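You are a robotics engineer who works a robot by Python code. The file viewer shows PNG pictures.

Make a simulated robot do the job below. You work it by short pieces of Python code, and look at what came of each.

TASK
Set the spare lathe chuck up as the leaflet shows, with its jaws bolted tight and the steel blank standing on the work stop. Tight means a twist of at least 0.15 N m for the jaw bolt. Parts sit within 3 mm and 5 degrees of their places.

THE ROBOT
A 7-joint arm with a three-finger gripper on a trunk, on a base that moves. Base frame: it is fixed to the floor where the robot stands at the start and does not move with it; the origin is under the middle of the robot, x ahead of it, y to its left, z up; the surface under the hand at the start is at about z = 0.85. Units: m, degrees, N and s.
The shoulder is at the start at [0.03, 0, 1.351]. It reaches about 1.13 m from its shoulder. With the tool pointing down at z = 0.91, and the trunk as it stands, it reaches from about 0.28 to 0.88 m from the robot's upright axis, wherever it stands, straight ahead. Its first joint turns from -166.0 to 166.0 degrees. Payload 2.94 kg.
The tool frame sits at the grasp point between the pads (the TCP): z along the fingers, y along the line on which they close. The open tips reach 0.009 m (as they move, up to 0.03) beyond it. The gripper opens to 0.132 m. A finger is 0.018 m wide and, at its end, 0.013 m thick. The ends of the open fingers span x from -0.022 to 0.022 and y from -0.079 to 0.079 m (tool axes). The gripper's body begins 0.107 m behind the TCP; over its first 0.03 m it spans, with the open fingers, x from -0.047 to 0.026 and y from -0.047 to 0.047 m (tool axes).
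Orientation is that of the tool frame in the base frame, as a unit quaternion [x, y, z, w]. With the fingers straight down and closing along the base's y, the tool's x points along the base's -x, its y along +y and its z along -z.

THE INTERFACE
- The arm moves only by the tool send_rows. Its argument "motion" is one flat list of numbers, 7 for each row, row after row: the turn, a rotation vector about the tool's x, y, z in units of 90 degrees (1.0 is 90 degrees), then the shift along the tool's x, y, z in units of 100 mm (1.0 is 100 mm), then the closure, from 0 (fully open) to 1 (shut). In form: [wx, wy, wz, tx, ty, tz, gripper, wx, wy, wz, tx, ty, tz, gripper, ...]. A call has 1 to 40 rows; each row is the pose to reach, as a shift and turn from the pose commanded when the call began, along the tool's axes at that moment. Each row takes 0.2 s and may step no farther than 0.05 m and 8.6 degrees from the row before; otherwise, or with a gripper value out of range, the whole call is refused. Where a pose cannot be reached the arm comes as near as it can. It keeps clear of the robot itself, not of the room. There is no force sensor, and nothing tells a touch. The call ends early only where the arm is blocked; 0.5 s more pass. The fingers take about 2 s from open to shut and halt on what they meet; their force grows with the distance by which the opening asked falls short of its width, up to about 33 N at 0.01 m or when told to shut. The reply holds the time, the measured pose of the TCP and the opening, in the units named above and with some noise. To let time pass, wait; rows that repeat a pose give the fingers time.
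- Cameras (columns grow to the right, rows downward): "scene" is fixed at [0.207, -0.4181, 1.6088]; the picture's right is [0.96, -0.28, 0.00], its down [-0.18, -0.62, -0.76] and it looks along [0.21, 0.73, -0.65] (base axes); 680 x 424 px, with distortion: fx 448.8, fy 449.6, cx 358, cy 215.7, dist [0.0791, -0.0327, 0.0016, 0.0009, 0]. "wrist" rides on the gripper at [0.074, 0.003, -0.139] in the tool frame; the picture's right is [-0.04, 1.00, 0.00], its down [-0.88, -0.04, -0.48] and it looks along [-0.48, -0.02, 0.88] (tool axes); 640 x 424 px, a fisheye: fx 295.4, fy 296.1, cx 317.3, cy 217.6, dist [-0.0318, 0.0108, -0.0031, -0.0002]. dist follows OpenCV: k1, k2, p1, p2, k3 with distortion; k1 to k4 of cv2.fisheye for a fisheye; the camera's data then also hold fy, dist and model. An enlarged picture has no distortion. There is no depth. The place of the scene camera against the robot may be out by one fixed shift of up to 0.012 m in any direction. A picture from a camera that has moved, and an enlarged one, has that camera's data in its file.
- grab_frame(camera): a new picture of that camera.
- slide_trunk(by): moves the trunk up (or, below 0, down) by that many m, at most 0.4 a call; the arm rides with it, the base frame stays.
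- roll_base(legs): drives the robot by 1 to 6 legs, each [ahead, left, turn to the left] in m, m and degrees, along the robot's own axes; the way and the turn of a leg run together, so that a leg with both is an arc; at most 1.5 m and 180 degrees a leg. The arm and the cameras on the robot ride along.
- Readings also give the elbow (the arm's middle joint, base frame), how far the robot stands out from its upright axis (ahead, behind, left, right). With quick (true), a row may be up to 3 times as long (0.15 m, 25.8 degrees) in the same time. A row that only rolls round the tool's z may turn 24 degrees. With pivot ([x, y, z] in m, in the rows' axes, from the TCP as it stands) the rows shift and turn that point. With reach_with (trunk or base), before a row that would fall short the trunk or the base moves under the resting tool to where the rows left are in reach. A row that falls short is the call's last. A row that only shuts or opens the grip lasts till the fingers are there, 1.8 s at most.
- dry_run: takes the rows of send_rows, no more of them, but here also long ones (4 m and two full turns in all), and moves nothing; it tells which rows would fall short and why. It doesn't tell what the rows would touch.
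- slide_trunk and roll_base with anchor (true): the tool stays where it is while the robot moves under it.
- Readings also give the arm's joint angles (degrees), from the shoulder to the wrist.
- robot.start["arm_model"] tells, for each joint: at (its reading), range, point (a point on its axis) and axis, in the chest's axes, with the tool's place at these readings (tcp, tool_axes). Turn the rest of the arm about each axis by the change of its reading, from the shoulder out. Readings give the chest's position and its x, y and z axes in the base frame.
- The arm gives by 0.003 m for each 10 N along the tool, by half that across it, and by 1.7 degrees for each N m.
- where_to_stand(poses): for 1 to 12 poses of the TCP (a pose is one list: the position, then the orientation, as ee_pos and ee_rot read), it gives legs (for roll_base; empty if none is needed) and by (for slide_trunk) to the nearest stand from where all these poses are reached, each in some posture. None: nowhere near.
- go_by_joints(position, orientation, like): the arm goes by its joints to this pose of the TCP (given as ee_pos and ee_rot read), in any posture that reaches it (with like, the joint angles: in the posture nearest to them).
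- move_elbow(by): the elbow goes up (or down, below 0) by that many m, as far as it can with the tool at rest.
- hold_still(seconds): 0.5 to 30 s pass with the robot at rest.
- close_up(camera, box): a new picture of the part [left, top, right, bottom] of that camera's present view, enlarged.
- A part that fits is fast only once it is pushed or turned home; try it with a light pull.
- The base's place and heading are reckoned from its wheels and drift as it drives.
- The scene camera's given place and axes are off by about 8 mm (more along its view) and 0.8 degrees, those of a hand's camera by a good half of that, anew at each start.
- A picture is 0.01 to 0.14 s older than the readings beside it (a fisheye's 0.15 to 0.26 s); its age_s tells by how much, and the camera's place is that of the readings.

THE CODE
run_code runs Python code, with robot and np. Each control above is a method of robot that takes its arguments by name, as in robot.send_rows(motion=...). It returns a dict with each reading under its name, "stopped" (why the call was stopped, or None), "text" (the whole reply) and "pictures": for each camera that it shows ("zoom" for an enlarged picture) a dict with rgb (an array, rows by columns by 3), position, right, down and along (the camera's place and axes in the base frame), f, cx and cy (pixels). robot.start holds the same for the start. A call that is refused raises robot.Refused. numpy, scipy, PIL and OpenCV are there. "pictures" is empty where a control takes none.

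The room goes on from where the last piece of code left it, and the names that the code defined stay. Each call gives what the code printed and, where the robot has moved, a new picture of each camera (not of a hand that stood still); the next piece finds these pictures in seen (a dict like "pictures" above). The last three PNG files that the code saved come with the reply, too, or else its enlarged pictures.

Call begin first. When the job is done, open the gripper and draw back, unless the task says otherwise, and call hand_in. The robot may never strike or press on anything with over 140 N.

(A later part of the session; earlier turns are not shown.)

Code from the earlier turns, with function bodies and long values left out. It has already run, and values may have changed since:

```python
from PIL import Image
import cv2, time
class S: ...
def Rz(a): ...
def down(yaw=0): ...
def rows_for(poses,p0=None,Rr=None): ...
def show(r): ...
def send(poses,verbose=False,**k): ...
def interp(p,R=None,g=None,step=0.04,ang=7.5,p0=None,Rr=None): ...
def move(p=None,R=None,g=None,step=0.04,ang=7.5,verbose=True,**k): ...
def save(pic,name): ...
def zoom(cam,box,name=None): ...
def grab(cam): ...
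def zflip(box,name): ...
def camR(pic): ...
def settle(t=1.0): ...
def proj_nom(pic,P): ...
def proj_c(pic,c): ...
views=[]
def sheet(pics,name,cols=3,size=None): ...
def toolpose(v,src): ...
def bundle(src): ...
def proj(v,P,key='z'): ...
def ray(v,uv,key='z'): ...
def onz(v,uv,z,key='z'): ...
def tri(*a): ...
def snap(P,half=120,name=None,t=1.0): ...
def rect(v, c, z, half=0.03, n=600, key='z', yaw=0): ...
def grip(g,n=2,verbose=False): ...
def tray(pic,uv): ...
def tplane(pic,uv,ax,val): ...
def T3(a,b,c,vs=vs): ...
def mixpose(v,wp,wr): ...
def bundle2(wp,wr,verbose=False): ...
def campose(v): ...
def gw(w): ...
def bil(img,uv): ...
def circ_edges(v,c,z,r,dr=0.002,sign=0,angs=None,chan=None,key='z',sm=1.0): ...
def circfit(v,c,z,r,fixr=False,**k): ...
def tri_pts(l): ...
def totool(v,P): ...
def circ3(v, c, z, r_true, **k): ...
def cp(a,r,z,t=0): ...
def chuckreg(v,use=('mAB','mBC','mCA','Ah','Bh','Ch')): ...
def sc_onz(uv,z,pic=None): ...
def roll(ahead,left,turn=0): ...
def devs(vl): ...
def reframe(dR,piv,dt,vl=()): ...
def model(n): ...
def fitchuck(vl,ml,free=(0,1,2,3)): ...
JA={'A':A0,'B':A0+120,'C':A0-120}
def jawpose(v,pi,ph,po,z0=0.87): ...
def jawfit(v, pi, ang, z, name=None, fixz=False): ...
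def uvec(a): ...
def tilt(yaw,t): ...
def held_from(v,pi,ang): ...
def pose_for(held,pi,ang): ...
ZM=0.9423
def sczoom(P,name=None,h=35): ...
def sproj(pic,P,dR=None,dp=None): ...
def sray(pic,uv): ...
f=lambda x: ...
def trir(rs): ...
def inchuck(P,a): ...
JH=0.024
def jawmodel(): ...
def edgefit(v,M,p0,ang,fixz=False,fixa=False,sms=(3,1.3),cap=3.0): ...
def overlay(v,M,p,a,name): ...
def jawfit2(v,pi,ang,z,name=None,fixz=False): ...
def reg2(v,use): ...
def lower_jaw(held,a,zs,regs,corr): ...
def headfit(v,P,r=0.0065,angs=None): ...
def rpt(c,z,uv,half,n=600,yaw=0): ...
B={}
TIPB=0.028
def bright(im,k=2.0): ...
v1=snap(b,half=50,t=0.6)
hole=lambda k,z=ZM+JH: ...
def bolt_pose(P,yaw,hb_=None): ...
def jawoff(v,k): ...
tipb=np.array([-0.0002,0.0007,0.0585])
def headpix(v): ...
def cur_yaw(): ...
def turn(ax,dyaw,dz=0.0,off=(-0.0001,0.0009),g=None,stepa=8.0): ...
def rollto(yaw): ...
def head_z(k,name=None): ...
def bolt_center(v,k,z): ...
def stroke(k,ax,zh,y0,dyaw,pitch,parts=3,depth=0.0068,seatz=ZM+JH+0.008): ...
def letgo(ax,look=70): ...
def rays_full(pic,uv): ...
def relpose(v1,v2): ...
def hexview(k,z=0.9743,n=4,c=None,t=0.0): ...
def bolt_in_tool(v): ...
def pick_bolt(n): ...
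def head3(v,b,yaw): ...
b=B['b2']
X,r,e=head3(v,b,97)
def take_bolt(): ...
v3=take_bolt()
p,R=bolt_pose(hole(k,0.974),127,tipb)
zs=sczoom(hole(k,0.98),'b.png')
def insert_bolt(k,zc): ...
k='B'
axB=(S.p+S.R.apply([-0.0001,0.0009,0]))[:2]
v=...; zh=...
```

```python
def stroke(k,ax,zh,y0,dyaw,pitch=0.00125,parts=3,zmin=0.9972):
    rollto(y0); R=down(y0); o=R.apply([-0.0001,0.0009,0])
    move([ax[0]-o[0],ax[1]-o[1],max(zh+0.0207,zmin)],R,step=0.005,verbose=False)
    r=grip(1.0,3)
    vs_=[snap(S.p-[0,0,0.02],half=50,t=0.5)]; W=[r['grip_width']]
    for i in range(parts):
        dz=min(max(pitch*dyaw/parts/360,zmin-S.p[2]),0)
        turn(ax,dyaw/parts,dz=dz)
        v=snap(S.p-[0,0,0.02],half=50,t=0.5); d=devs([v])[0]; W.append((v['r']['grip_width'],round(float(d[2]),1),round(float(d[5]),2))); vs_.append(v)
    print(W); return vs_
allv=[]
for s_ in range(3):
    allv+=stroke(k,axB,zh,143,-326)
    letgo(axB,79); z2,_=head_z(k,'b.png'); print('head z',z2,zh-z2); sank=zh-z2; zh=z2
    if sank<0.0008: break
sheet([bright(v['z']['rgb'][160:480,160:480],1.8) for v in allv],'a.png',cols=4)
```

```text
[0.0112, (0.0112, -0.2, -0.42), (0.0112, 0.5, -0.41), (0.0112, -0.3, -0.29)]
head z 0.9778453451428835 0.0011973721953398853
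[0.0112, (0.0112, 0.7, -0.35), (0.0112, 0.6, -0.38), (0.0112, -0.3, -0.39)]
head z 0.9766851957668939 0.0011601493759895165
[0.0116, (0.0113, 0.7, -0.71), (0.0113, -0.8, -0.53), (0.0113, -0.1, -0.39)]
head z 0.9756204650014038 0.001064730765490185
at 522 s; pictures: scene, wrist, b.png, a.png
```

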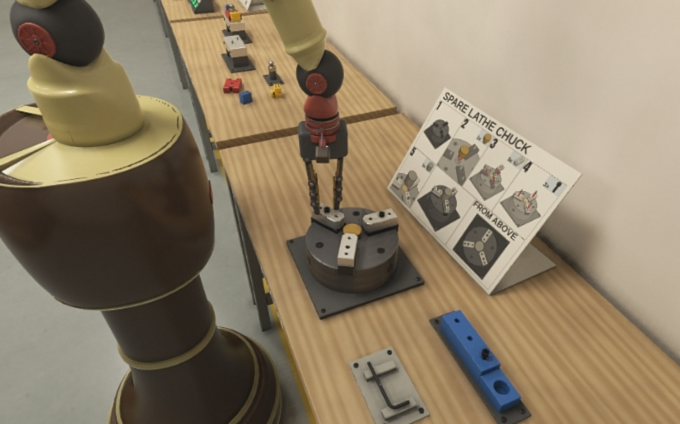

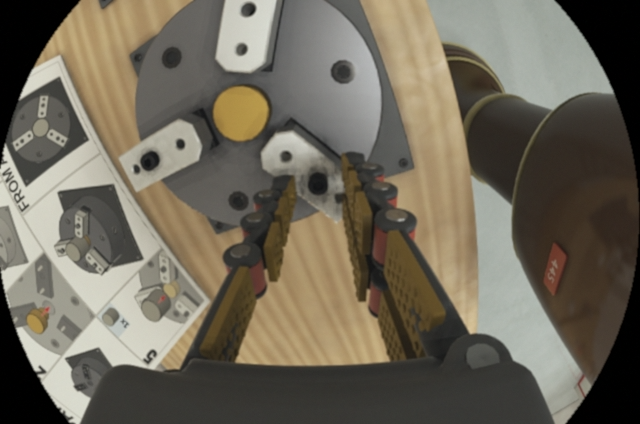

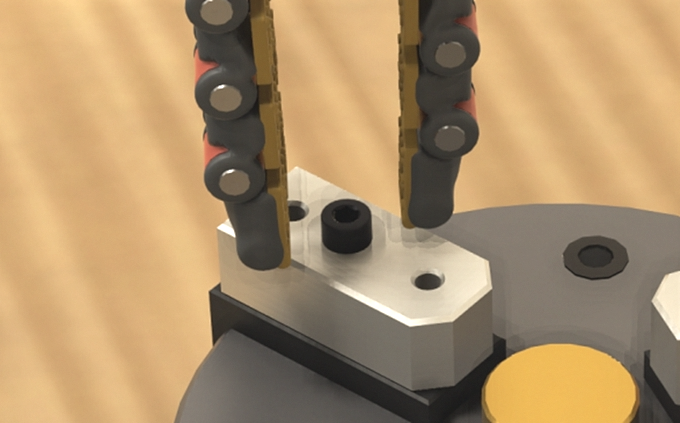

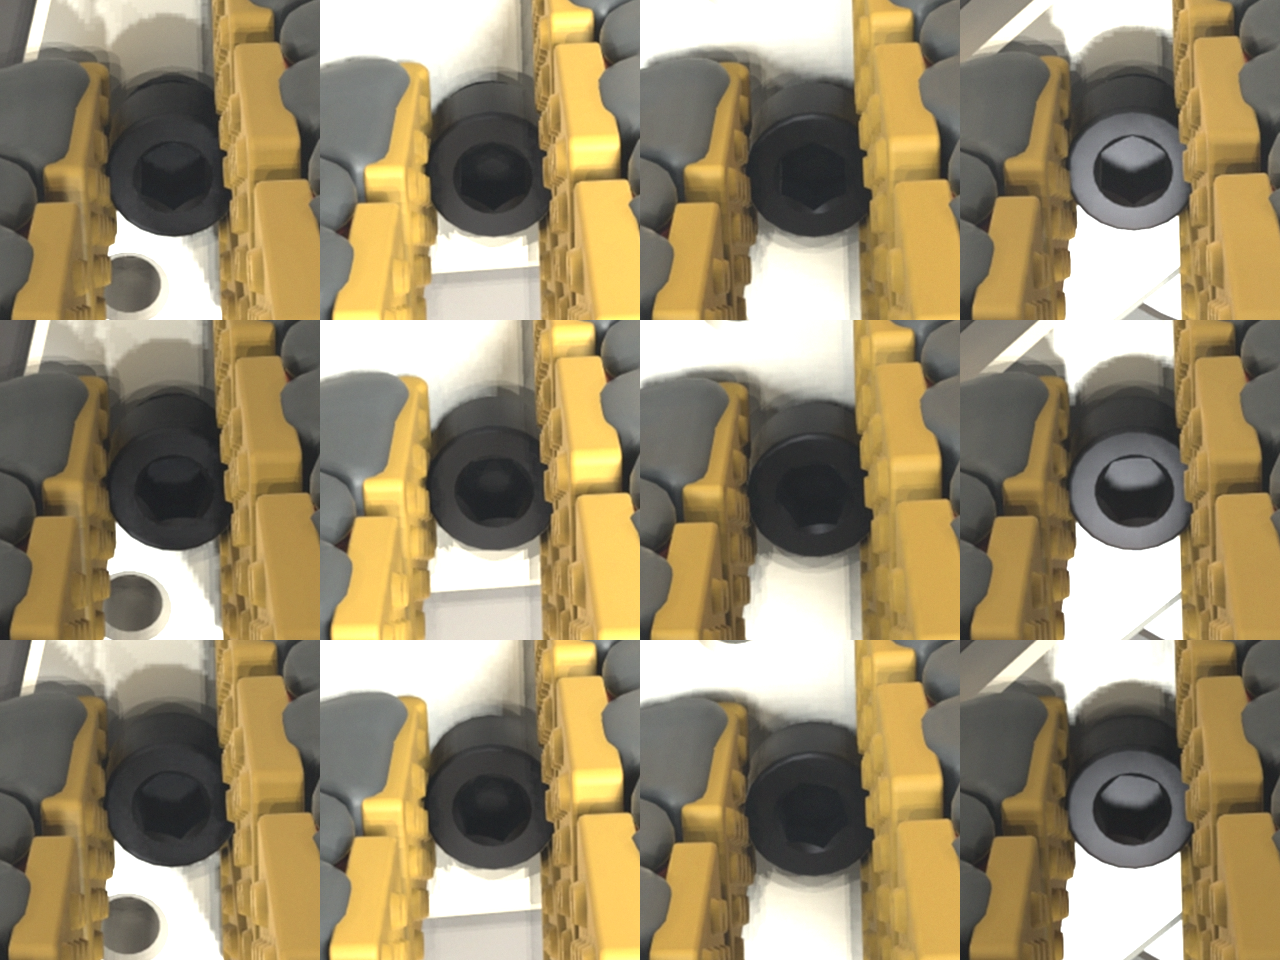

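```python
def last_stroke(k,ax,zh,y0,total=-326,stepd=-25):
    rollto(y0); R=down(y0); o=R.apply([-0.0001,0.0009,0])
    move([ax[0]-o[0],ax[1]-o[1],0.9972],R,step=0.005,verbose=False)
    r=grip(1.0,3); turn(ax,-10)
    vs_=[snap(S.p-[0,0,0.02],half=50,t=0.5)]; w0=vs_[0]['r']['grip_width']; done=-10
    while done+stepd>=total:
        turn(ax,stepd); done+=stepd
        v=snap(S.p-[0,0,0.02],half=50,t=0.5); d=devs([v])[0]; vs_.append(v); w=v['r']['grip_width']
        print(done,w,d.round(2))
        if w>min(x['r']['grip_width'] for x in vs_)+0.0005: break
    sheet([bright(v['z']['rgb'][200:440,200:460],2.2) for v in vs_],'a.png',cols=7); return vs_
vs_=last_stroke(k,axB,zh,143)
letgo(axB,79); z2,_=head_z(k,'b.png'); print('head z',z2,zh-z2); zh=z2
```

```text
-35 0.0111 [ 2.49 -5.07 -0.11 -0.25  0.01 -0.28]
-60 0.0111 [ 3.05 -4.29  0.17 -0.05  0.09 -0.43]
-85 0.0111 [ 2.44 -4.33  0.13  0.12  0.07 -0.28]
-110 0.0111 [ 3.12 -4.77  0.23  0.11 -0.03 -0.14]
-135 0.0111 [ 3.12 -5.21 -0.36  0.13 -0.12 -0.5 ]
-160 0.0111 [ 2.33 -5.23 -1.01 -0.11 -0.41 -0.13]
-185 0.0111 [ 2.53 -5.35 -0.45 -0.08 -0.24 -0.25]
-210 0.0111 [ 2.18 -4.22 -0.87 -0.15 -0.34 -0.1 ]
-235 0.0111 [ 2.8  -4.51 -0.17 -0.04 -0.12 -0.32]
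-260 0.0111 [ 2.37 -4.95 -0.88 -0.06 -0.1  -0.31]
-285 0.0111 [ 3.05 -5.33 -0.49 -0.08 -0.23 -0.29]
-310 0.0111 [ 2.45 -5.34 -0.43 -0.17 -0.1  -0.11]
head z 0.9750607571618994 0.0005597078395043198
at 552 s; pictures: scene, wrist, a.png, b.png
```

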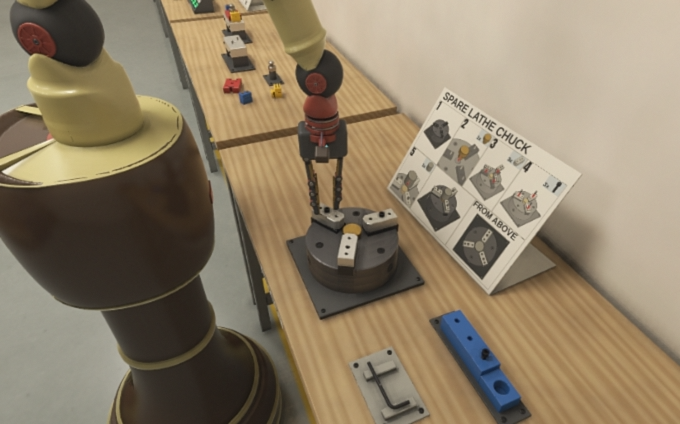

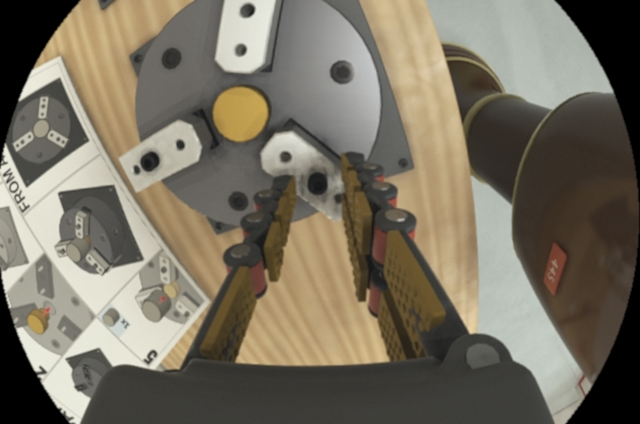

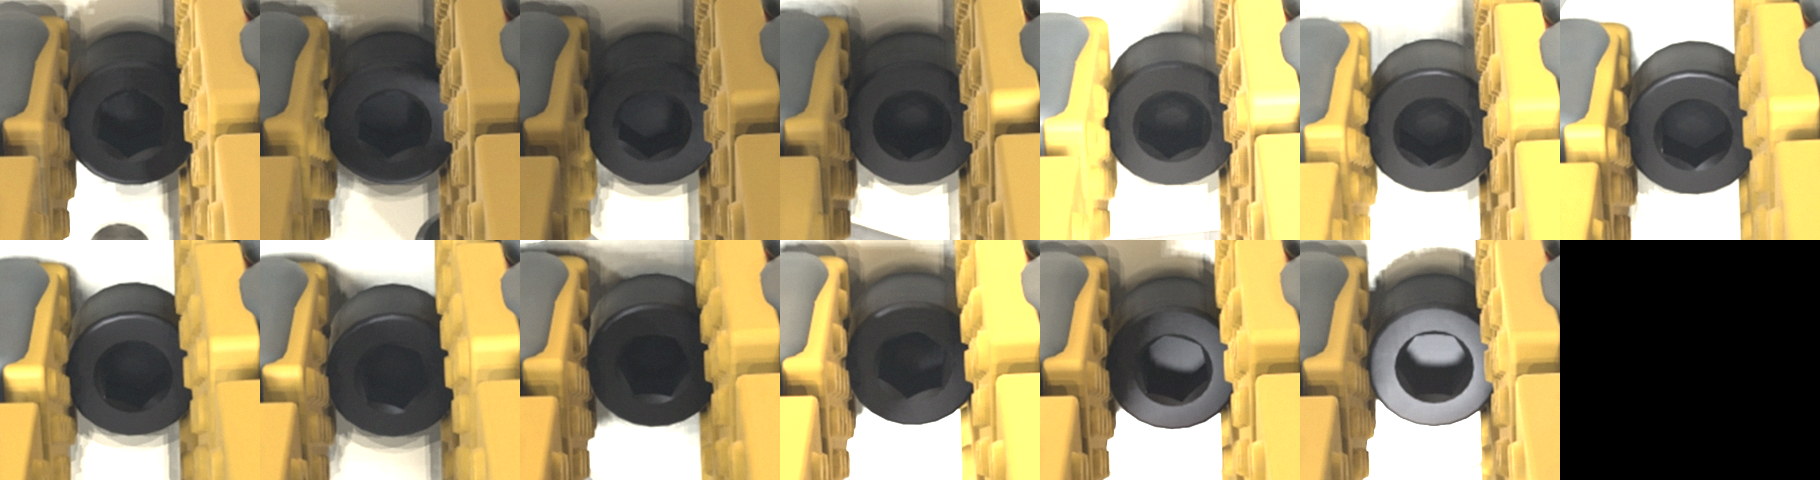

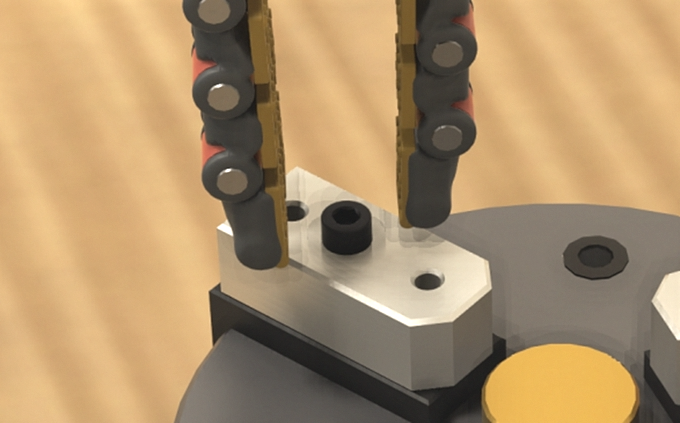

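```python
move(S.p+[0,0,0.05],step=0.015,verbose=False)
b=B['b1']
move([0.52,0.10,1.06],down(97),verbose=False); S.yaw=97.0
move([b[0],b[1],0.99],verbose=False); move([b[0]+0.001,b[1]+0.0005,b[2]+0.012+TIPB],step=0.015,verbose=False)
v=snap(b,half=50); X,r,e=head3(v,b,97); print(X,r,e,totool(v,X),devs([v]))
if e<0.1 and np.linalg.norm(X-b)<0.003:
    move([b[0]+0.001,b[1]+0.0005,0.9285],step=0.006,verbose=False)
    v=snap(b,half=50,t=0.6); X,r,e=head3(v,b,97); t=totool(v,X); print(X,r,e,t,devs([v]))
save(v['z'],'a.png')
```

```text
[ 0.546  -0.0352  0.9084] 0.006509531126104435 0.01921315492261263 [-0.0012  0.0018  0.04  ] [[ 1.574  -7.08    2.0519  0.0334 -0.0247 -0.2294]]
[ 0.5475 -0.0362  0.9084] 0.006503473487436105 0.02532989770393998 [-0.0001  0.0005  0.0201] [[ 0.5579 -5.7751  0.5257 -0.0059 -0.0517 -0.2434]]
at 562 s; pictures: scene, wrist, a.png
```

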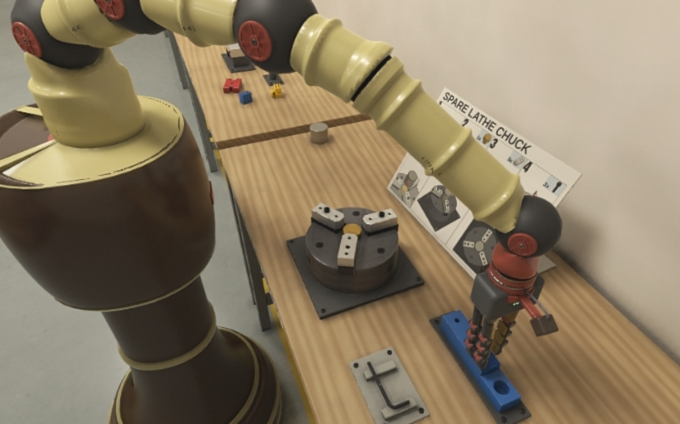

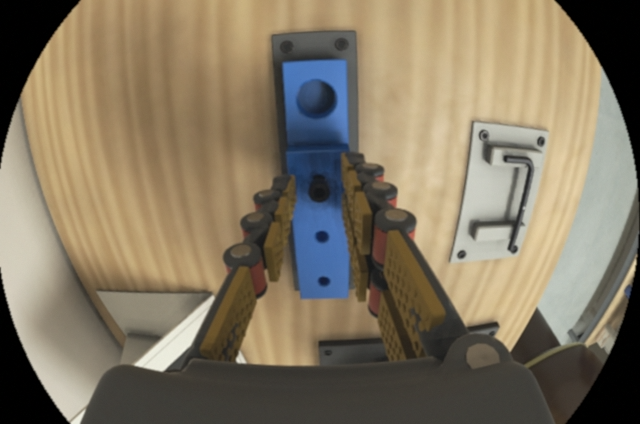

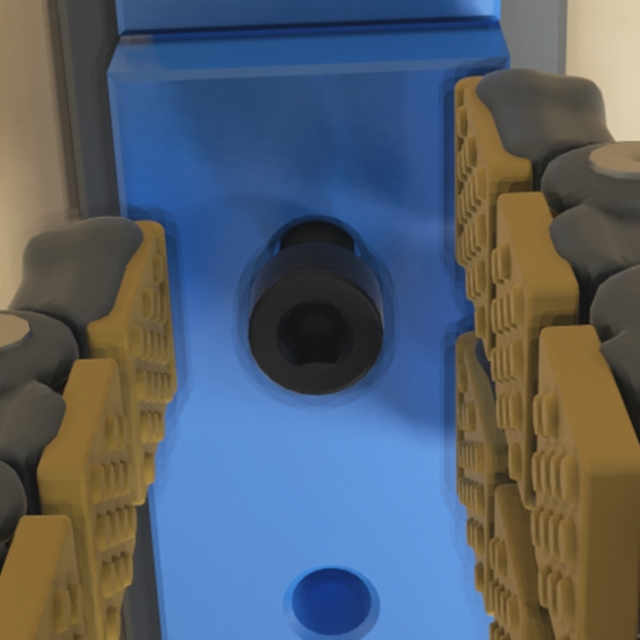

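```python
v3=take_bolt()
move([0.50,0.08,1.07],verbose=False)
k='C'
p,R=bolt_pose(hole(k,1.0),127,tipb); move(p,R,verbose=False); S.yaw=127.0
p,R=bolt_pose(hole(k,0.974),127,tipb); move(p,R,step=0.008)
v=snap(hole(k),half=50); sheet([bright(v3['z']['rgb'],1.5),bright(v['z']['rgb'],1.0)],'a.png',cols=2)
zs=sczoom(hole(k,0.98),'b.png'); print(sproj(zs,[hole(k,z) for z in (0.9663,0.974)]))
print(proj(v,[hole(k),cp(JA[k],0.0434,ZM+JH),cp(JA[k],0.0888,ZM+JH)]))
```

```text
w 0.0112
t 567.4 pos [0.5495, -0.0417, 1.0061] rot [0.748, -0.664, 0.0, 0.0] w 0.0112 stop None J [41.8, 60.1, 15.8, 44.5, 0.1, 59.1, -138.7]
(array([0.0001, 0.0009, 0.0195]), np.float64(0.24986142765988395))
t 574.0 pos [0.3731, 0.2125, 1.0345] rot [0.893, -0.45, 0.001, -0.001] w 0.0112 stop None J [33.8, 14.7, 39.5, 95.8, 0.3, 29.7, -160.7]
[[345.9832 246.8582]
 [345.7987 230.2693]]
[[319.3158 334.2285]
 [142.1521 442.3056]
 [456.6426 250.4535]]
at 575 s; pictures: scene, wrist, a.png, b.png
```

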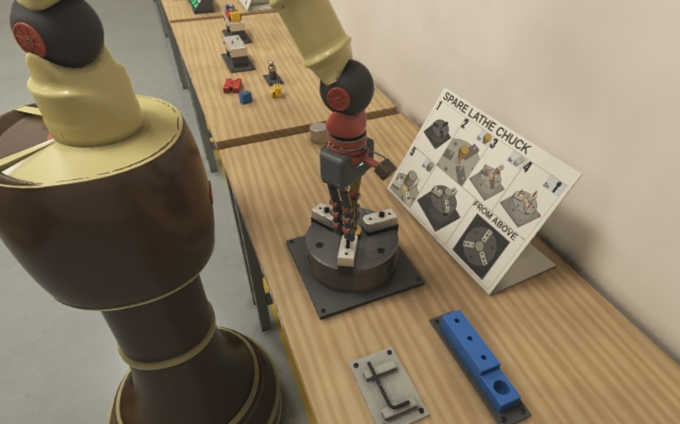

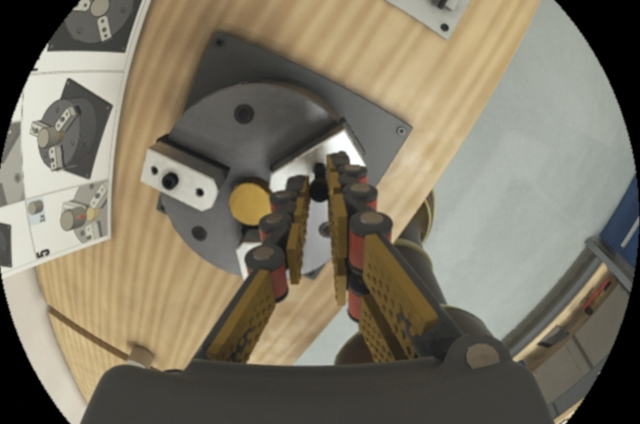

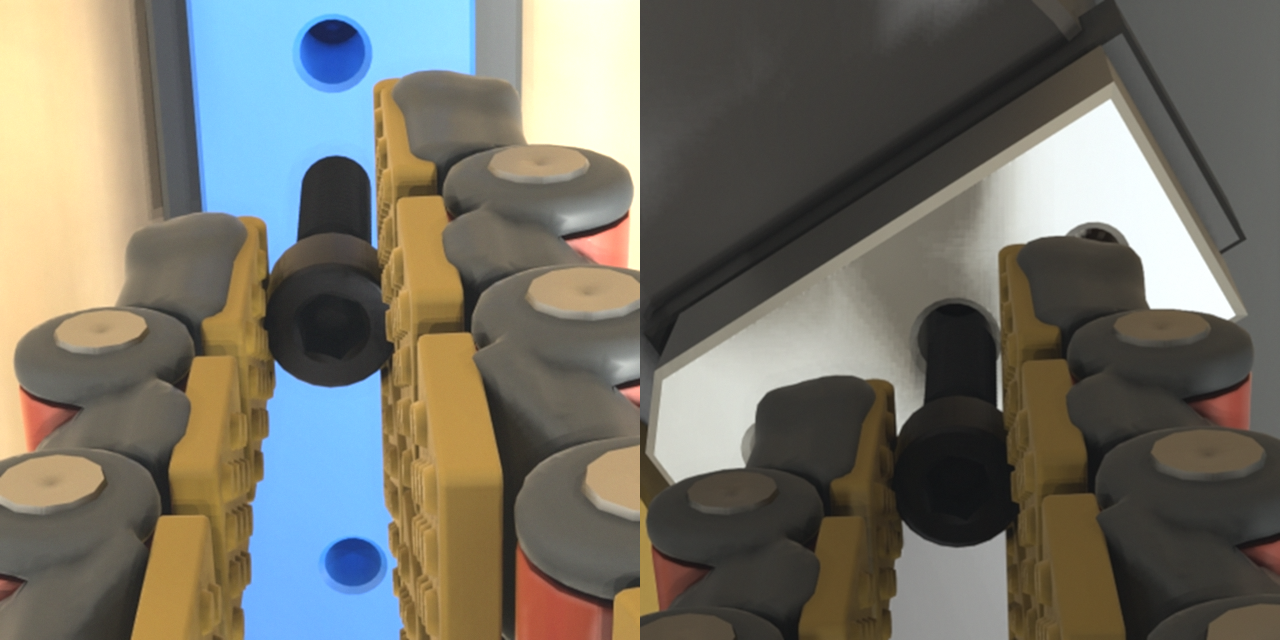

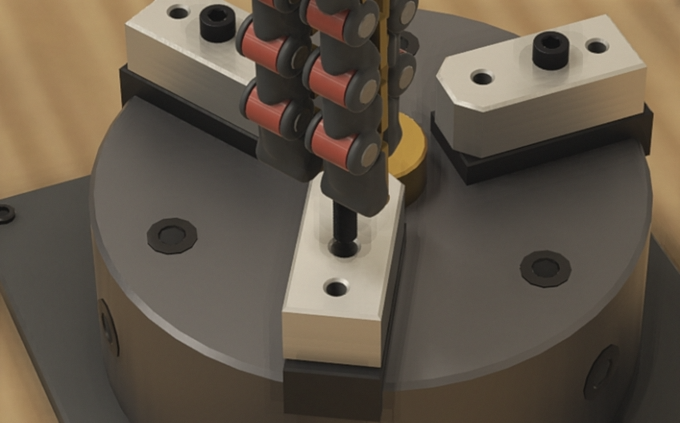

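```python
move(S.p+S.R.apply([-0.0006,-0.0006,0]),verbose=False)
axC=(S.p+S.R.apply([0.0002,0.0011,0]))[:2]; print(axC,hole(k))
if insert_bolt(k,1.001):
    ims=[]
    for i in range(3):
        turn(axC,-107,dz=-0.00037)
        v=snap(S.p-[0,0,0.02],half=50,t=0.5); d=devs([v])[0]; print(S.yaw,S.p,d.round(2),v['r']['grip_width'],v['r']['joint angles'][6]); ims.append(bright(v['z']['rgb'][160:480,160:480],1.8))
    sheet(ims,'a.png')
    letgo(axC,75); zh,_=head_z(k,'b.png'); print('head z',zh)
```

```text
[0.3702 0.2178] [0.3701 0.2175 0.9663]
1.02 [ 1.02 -5.31  1.23  0.   -0.13 -0.44] [0.0004 0.0013 0.0195]
1.008 [ 1.84 -5.25  1.52  0.06 -0.09 -0.4 ] [0.0005 0.0013 0.0195]
1.003 [ 0.96 -3.96  1.4   0.04 -0.14 -0.4 ] [0.0004 0.0013 0.0195]
0.9989999999999999 [ 1.61 -4.88  2.11  0.09 -0.05 -0.37] [0.0005 0.0013 0.0195]
20.0 [0.3704 0.2169 0.9986] [ 2.14 -4.71  2.29 -0.14 -0.07 -0.56] 0.0112 -53.1
-87.0 [0.3693 0.2179 0.9983] [ 1.11 -4.88  2.79  0.11 -0.07 -0.61] 0.0112 53.4
-194.0 [0.3705 0.2187 0.9979] [ 1.51 -4.46  2.19  0.15  0.1  -0.57] 0.0112 160.5
head z 0.9787596666630853
at 599 s; pictures: scene, wrist, a.png, b.png
```

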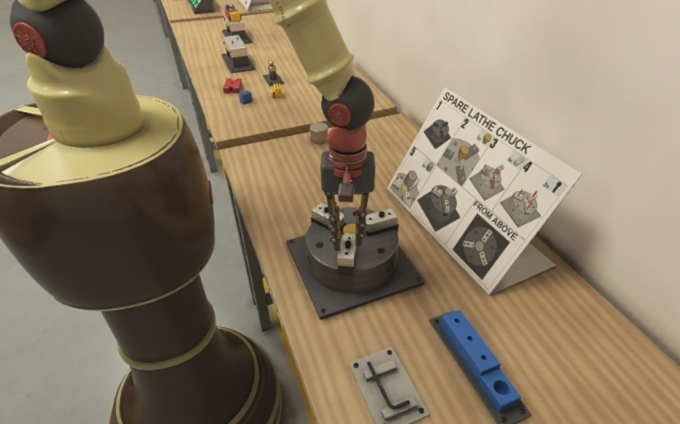

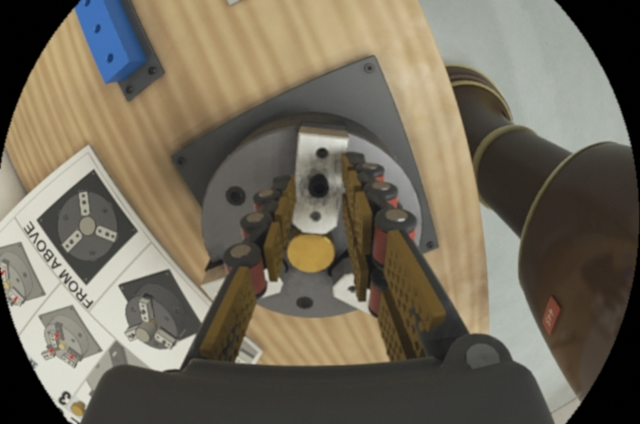

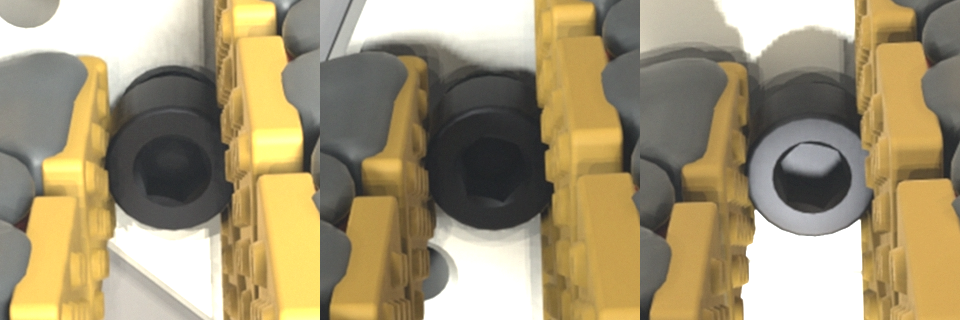

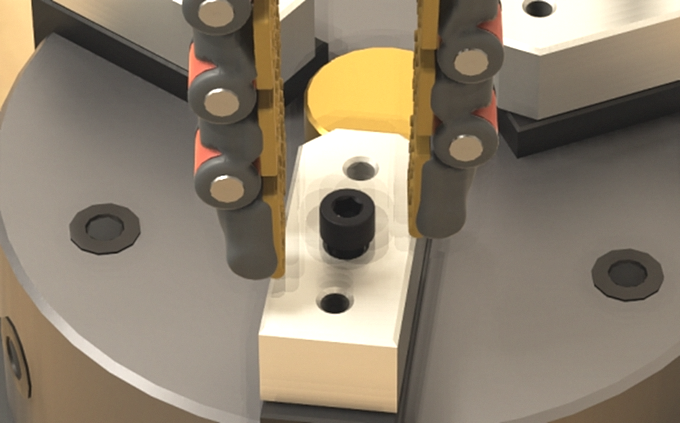

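```python
allv=[]
for s_ in range(3):
    allv+=stroke(k,axC,zh,131,-326)
    letgo(axC,75); z2,_=head_z(k,'b.png'); print('head z',z2,zh-z2); sank=zh-z2; zh=z2
    if sank<0.0008: break
if sank>=0.0008:
    allv+=stroke(k,axC,zh,131,-210)
    letgo(axC,75); z2,_=head_z(k,'b.png'); print('head z',z2,zh-z2); zh=z2
sheet([bright(v['z']['rgb'][160:480,160:480],1.8) for v in allv],'a.png',cols=4)
```

```text
[0.0112, (0.0112, 1.0, -0.65), (0.0112, 0.8, -0.62), (0.0112, 0.7, -0.17)]
head z 0.9776127096507585 0.0011469570123268102
[0.0111, (0.0111, -0.4, -0.46), (0.0111, -0.4, -0.21), (0.0111, 0.1, -0.24)]
head z 0.976471674976829 0.001141034673929564
[0.0117, (0.011, 0.7, -0.76), (0.011, -0.4, -0.37), (0.011, -1.1, -0.52)]
head z 0.9753708773043879 0.0011007976724410895
[0.0111, (0.0111, 0.1, -0.62), (0.0111, -0.5, -0.65), (0.0111, -0.1, -0.41)]
head z 0.9748285227953251 0.0005423545090628146
at 682 s; pictures: scene, wrist, b.png, a.png
```

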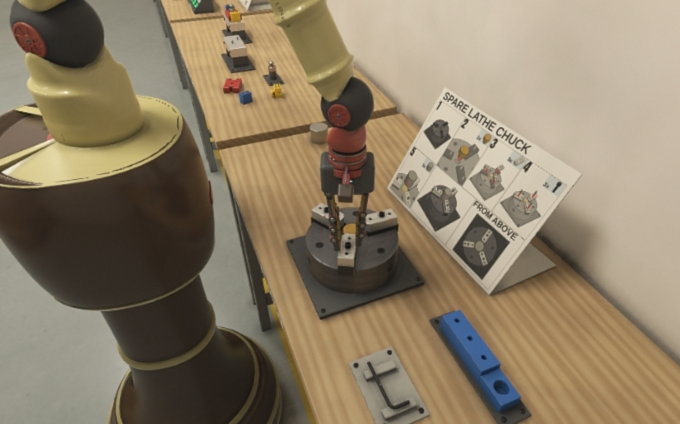

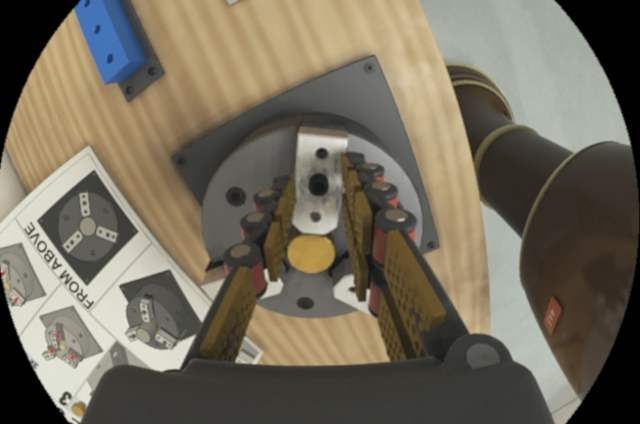

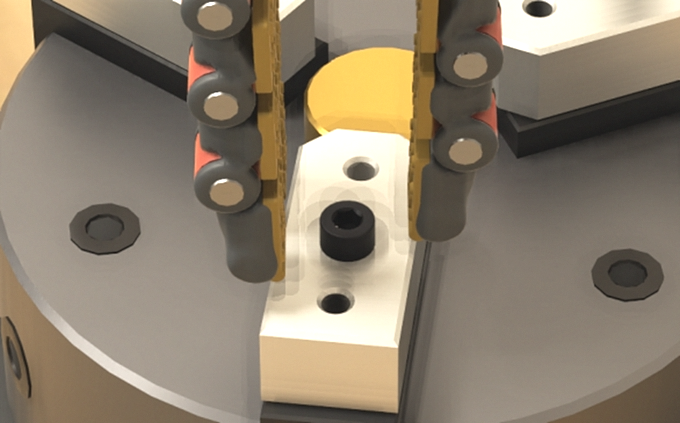

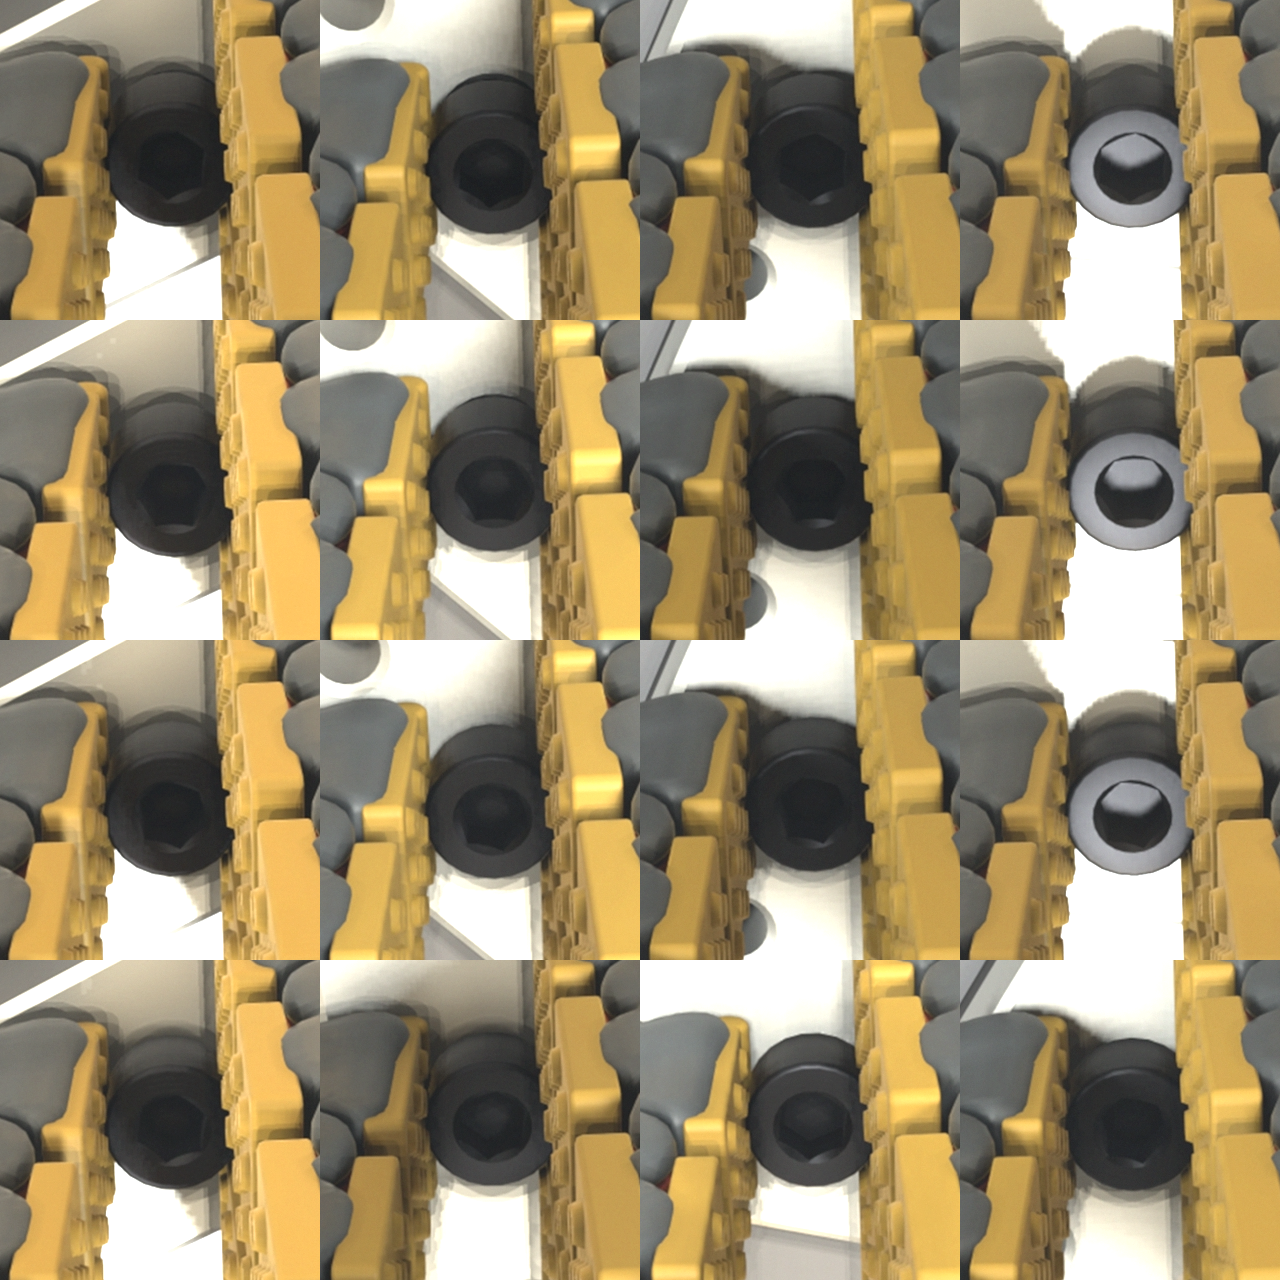

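```python
move(S.p+[0,0,0.02],verbose=False)
def hexangle(v,z=0.9745):
    X=v['X']; img=cv2.GaussianBlur(v['z']['rgb'].mean(2).astype(np.float32),(0,0),1.0)
    a=np.radians(np.arange(0,360,2)); out=[]
    for r_ in (0.00305,0.0032,0.00335):
        P=np.c_[X[0]+r_*np.cos(a),X[1]+r_*np.sin(a),np.full(len(a),z-0.0004)]
        pr=np.log(bil(img,proj(v,P)[None])[0]+2); c=(pr*np.exp(-6j*a)).mean(); out.append((round(float((-np.degrees(np.angle(c))/6)%60),1),round(float(abs(c)),3)))
    return out   # direction of the brightest = flats' normal
def look_hex(k,yaw=0):
    R=down(yaw); move(hole(k,1.022)-R.apply([0.0713,0.0038,0]),R,verbose=False,ang=8); S.yaw=yaw
    v=hexview(k,z=0.9745,n=5,t=0.8); print(k,v['X'],hexangle(v)); return v
HV={k:look_hex(k,yaw=7) for k in 'CAB'}
sheet([cv2.resize(HV[k]['hex'],(640,640)) for k in 'ABC'],'a.png')
```

```text
C [0.3692 0.2181 0.9745] [(9.5, 0.014), (5.1, 0.022), (5.1, 0.019)]
A [0.465  0.2909 0.9745] [(48.5, 0.007), (52.9, 0.011), (51.6, 0.019)]
B [0.3546 0.3365 0.9745] [(30.2, 0.01), (28.5, 0.008), (14.6, 0.009)]
at 691 s; pictures: scene, wrist, a.png
```

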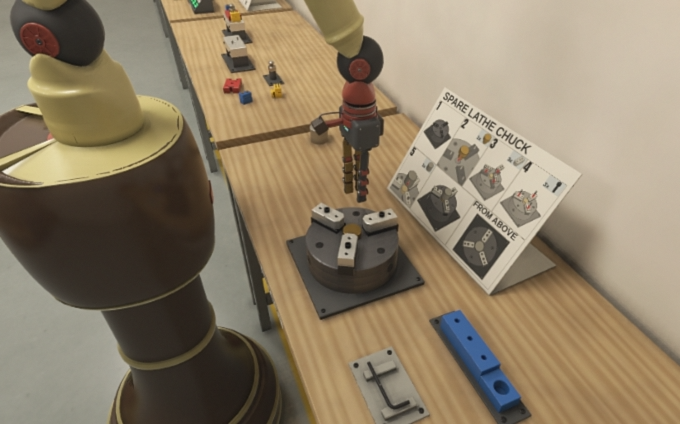

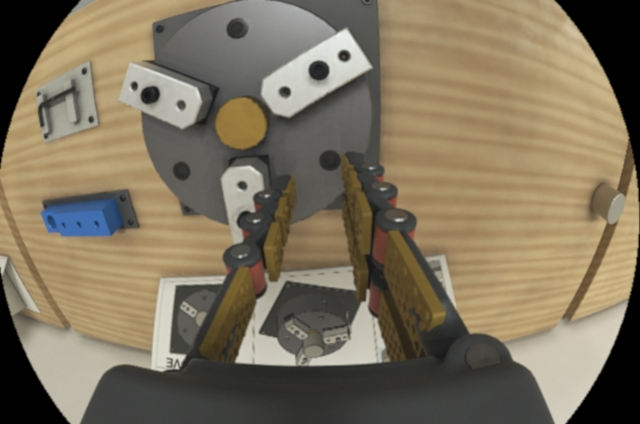

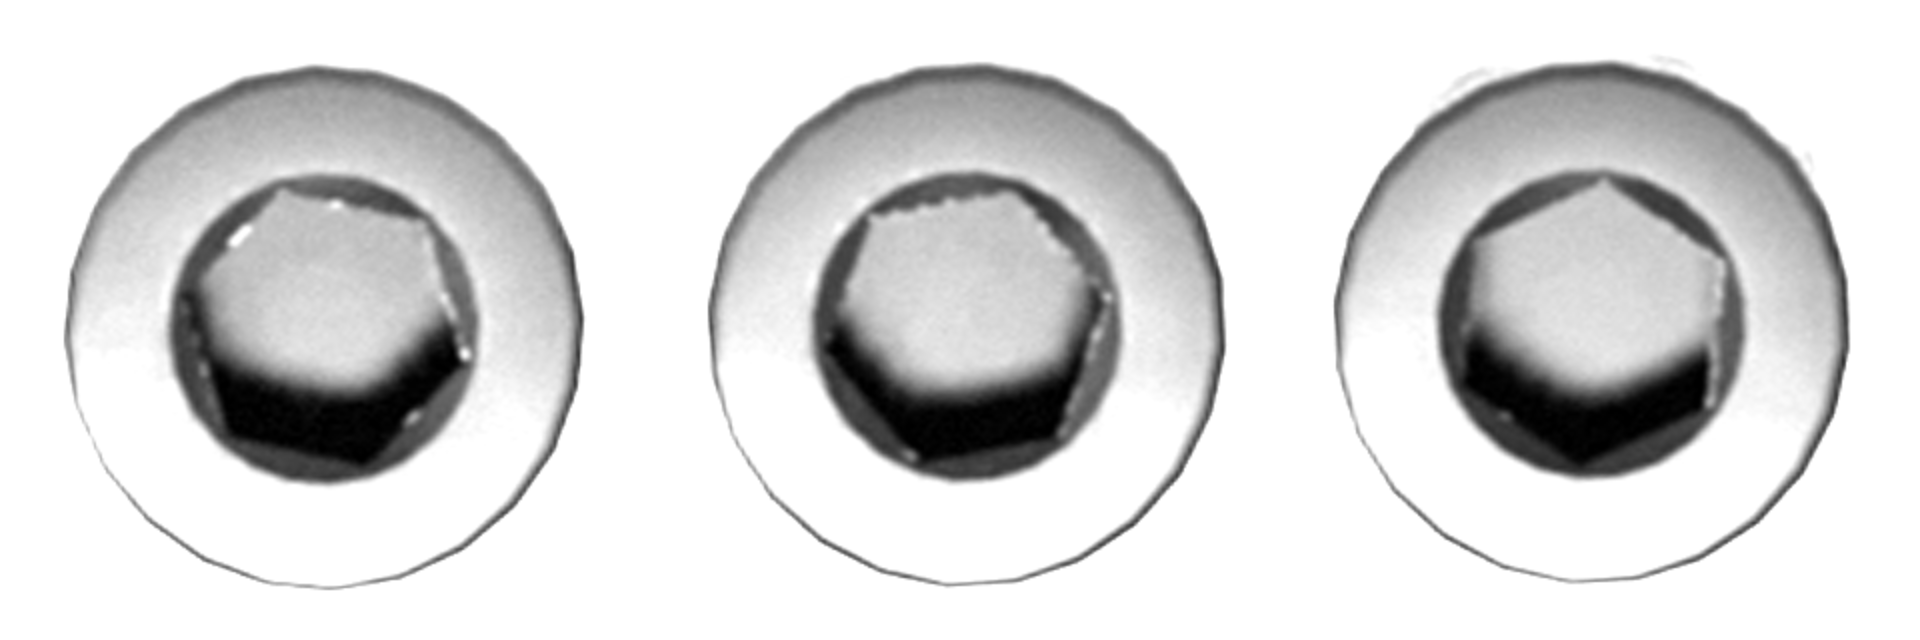

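```python
HEX={'A':17.1,'B':42.1,'C':55.3}
K0=np.array([0.365,-0.02,0.867])
move([0.38,0.12,1.05],down(7),g=gw(0.10),verbose=False)
vk=[]
for yaw,p in [(7,[0.39,-0.02,0.935]),(97,[0.365,-0.0,0.935]),(-83,[0.365,-0.035,0.935])]:
    move(p,down(yaw),ang=8,verbose=False); S.yaw=yaw; vk.append(snap(K0+[0.01,0,0],half=110))
sheet([bright(v['z']['rgb'],1.3) for v in vk],'a.png'); print(devs(vk))
```

```text
[[-0.1535 -5.3415  0.2984 -0.0274 -0.0091 -0.353 ]
 [ 0.2723 -5.0735  0.615   0.017   0.0496 -0.3782]
 [-1.0468 -5.5239  1.8126  0.0618  0.0074 -0.2555]]
at 705 s; pictures: scene, wrist, a.png
```

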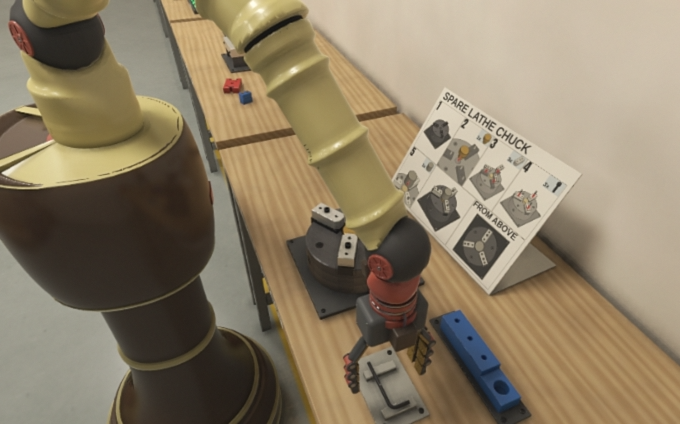

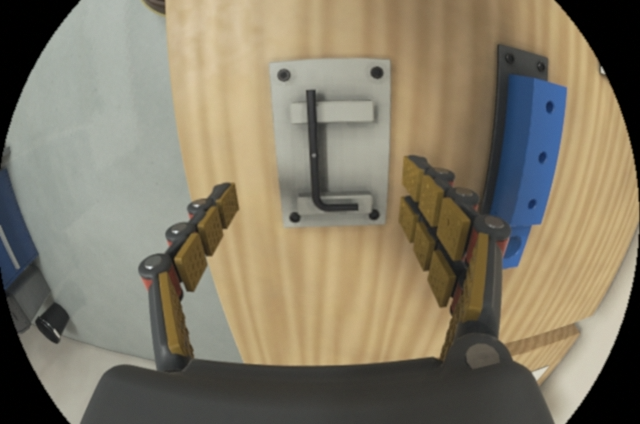

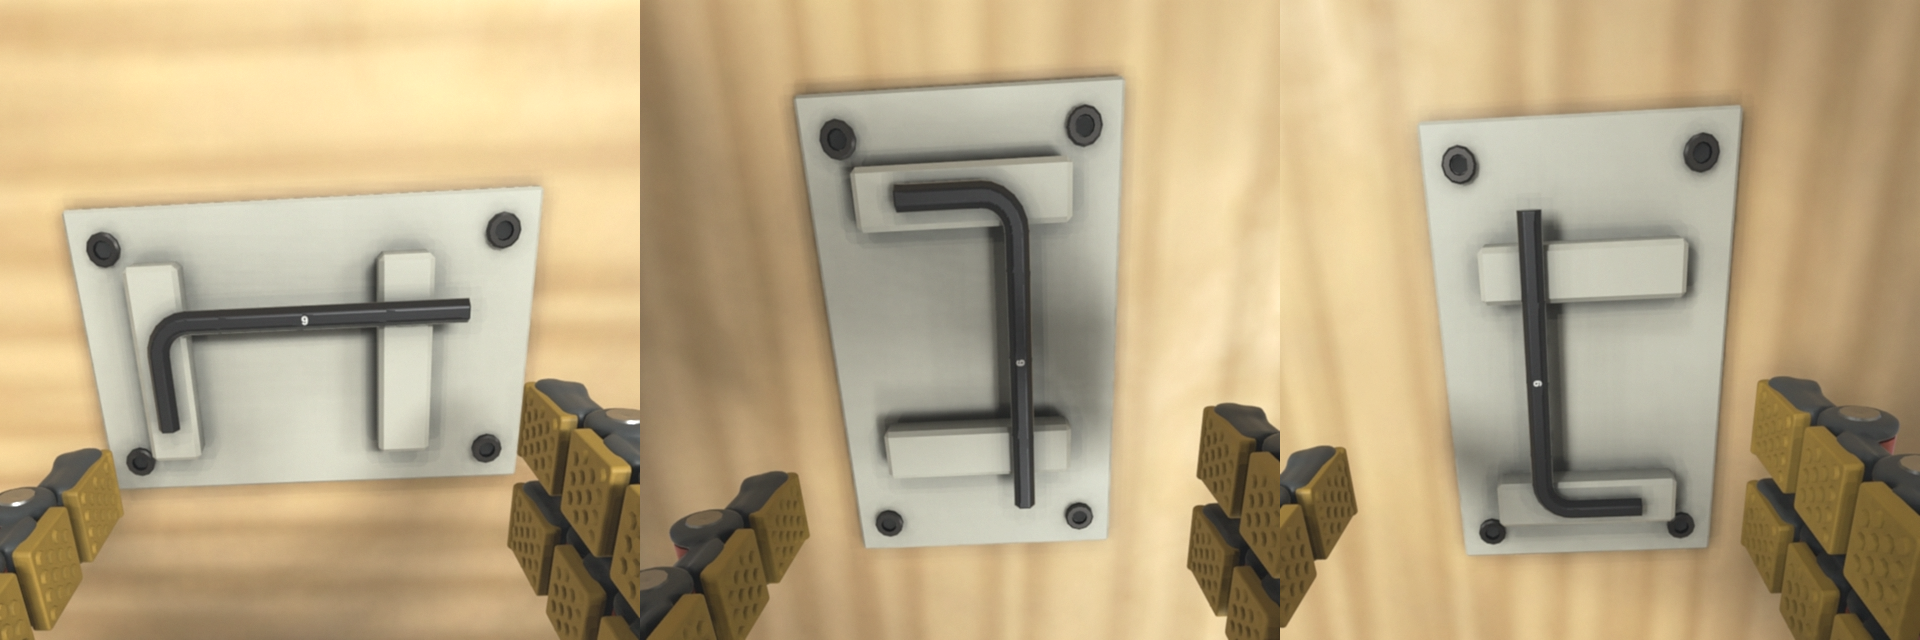

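```python
KP={}
for n,a,b,c in [('mark',(304,320),(1020,362),(1537,383)),('longtip',(470,309),(1025,507),(1529,211)),('shorttip',(171,431),(894,199),(1642,508)),
 ('plate --',(64,211),(1123,77),(1467,554)),('plate -+',(541,187),(1107,539),(1420,126)),('plate ++',(514,473),(865,548),(1740,107)),
 ('rest1 a',(178,267),(1071,217),(1500,484)),('rest2 a',(383,255),(1068,430),(1482,301)),('rest2 b',(381,448),(888,432),(1685,293))]:
    X,e=T3(a,b,c,vs=vk); KP[n]=X; print(n,X,e)
for n in KP: print(n,(Rz(-7.2).apply(KP[n]-KP['mark'])*1000).round(1))
Image.fromarray(bright(rect(vk[2],KP['mark']+[0.012,0,0],KP['mark'][2]-0.003,half=0.065,n=1000,yaw=7.2),1.6)).save('a.png')
v=snap(KP['longtip'],half=53,t=0); Image.fromarray(bright(v['z']['rgb'],2)).save('b.png')
v=snap(KP['shorttip'],half=53,t=0); Image.fromarray(bright(v['z']['rgb'],2)).save('c.png')
```

```text
mark [ 0.3606 -0.0253  0.8706] [np.float64(0.44), np.float64(0.2), np.float64(0.28)]
longtip [0.3543 0.022  0.8695] [np.float64(0.4), np.float64(0.32), np.float64(0.45)]
shorttip [ 0.3987 -0.0652  0.8687] [np.float64(0.09), np.float64(0.18), np.float64(0.1)]
plate -- [ 0.3391 -0.0992  0.8505] [np.float64(0.13), np.float64(0.07), np.float64(0.09)]
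plate -+ [0.3218 0.0399 0.8527] [np.float64(0.5), np.float64(0.48), np.float64(0.55)]
plate ++ [0.4105 0.0516 0.8525] [np.float64(0.24), np.float64(0.17), np.float64(0.15)]
rest1 a [ 0.3503 -0.0641  0.8611] [np.float64(0.5), np.float64(0.79), np.float64(0.33)]
rest2 a [ 0.3424 -0.0039  0.8639] [np.float64(0.71), np.float64(0.53), np.float64(0.21)]
rest2 b [0.4017 0.003  0.8613] [np.float64(0.28), np.float64(0.72), np.float64(0.68)]
mark [0. 0. 0.]
longtip [-0.3 47.7 -1.1]
shorttip [ 32.8 -44.3  -1.9]
plate -- [-30.5 -70.6 -20. ]
plate -+ [-30.3  69.5 -17.9]
plate ++ [ 59.1  70.  -18.1]
rest1 a [-15.1 -37.2  -9.5]
rest2 a [-15.3  23.5  -6.7]
rest2 b [44.3 22.9 -9.3]
at 705 s; pictures: a.png, b.png, c.png
```

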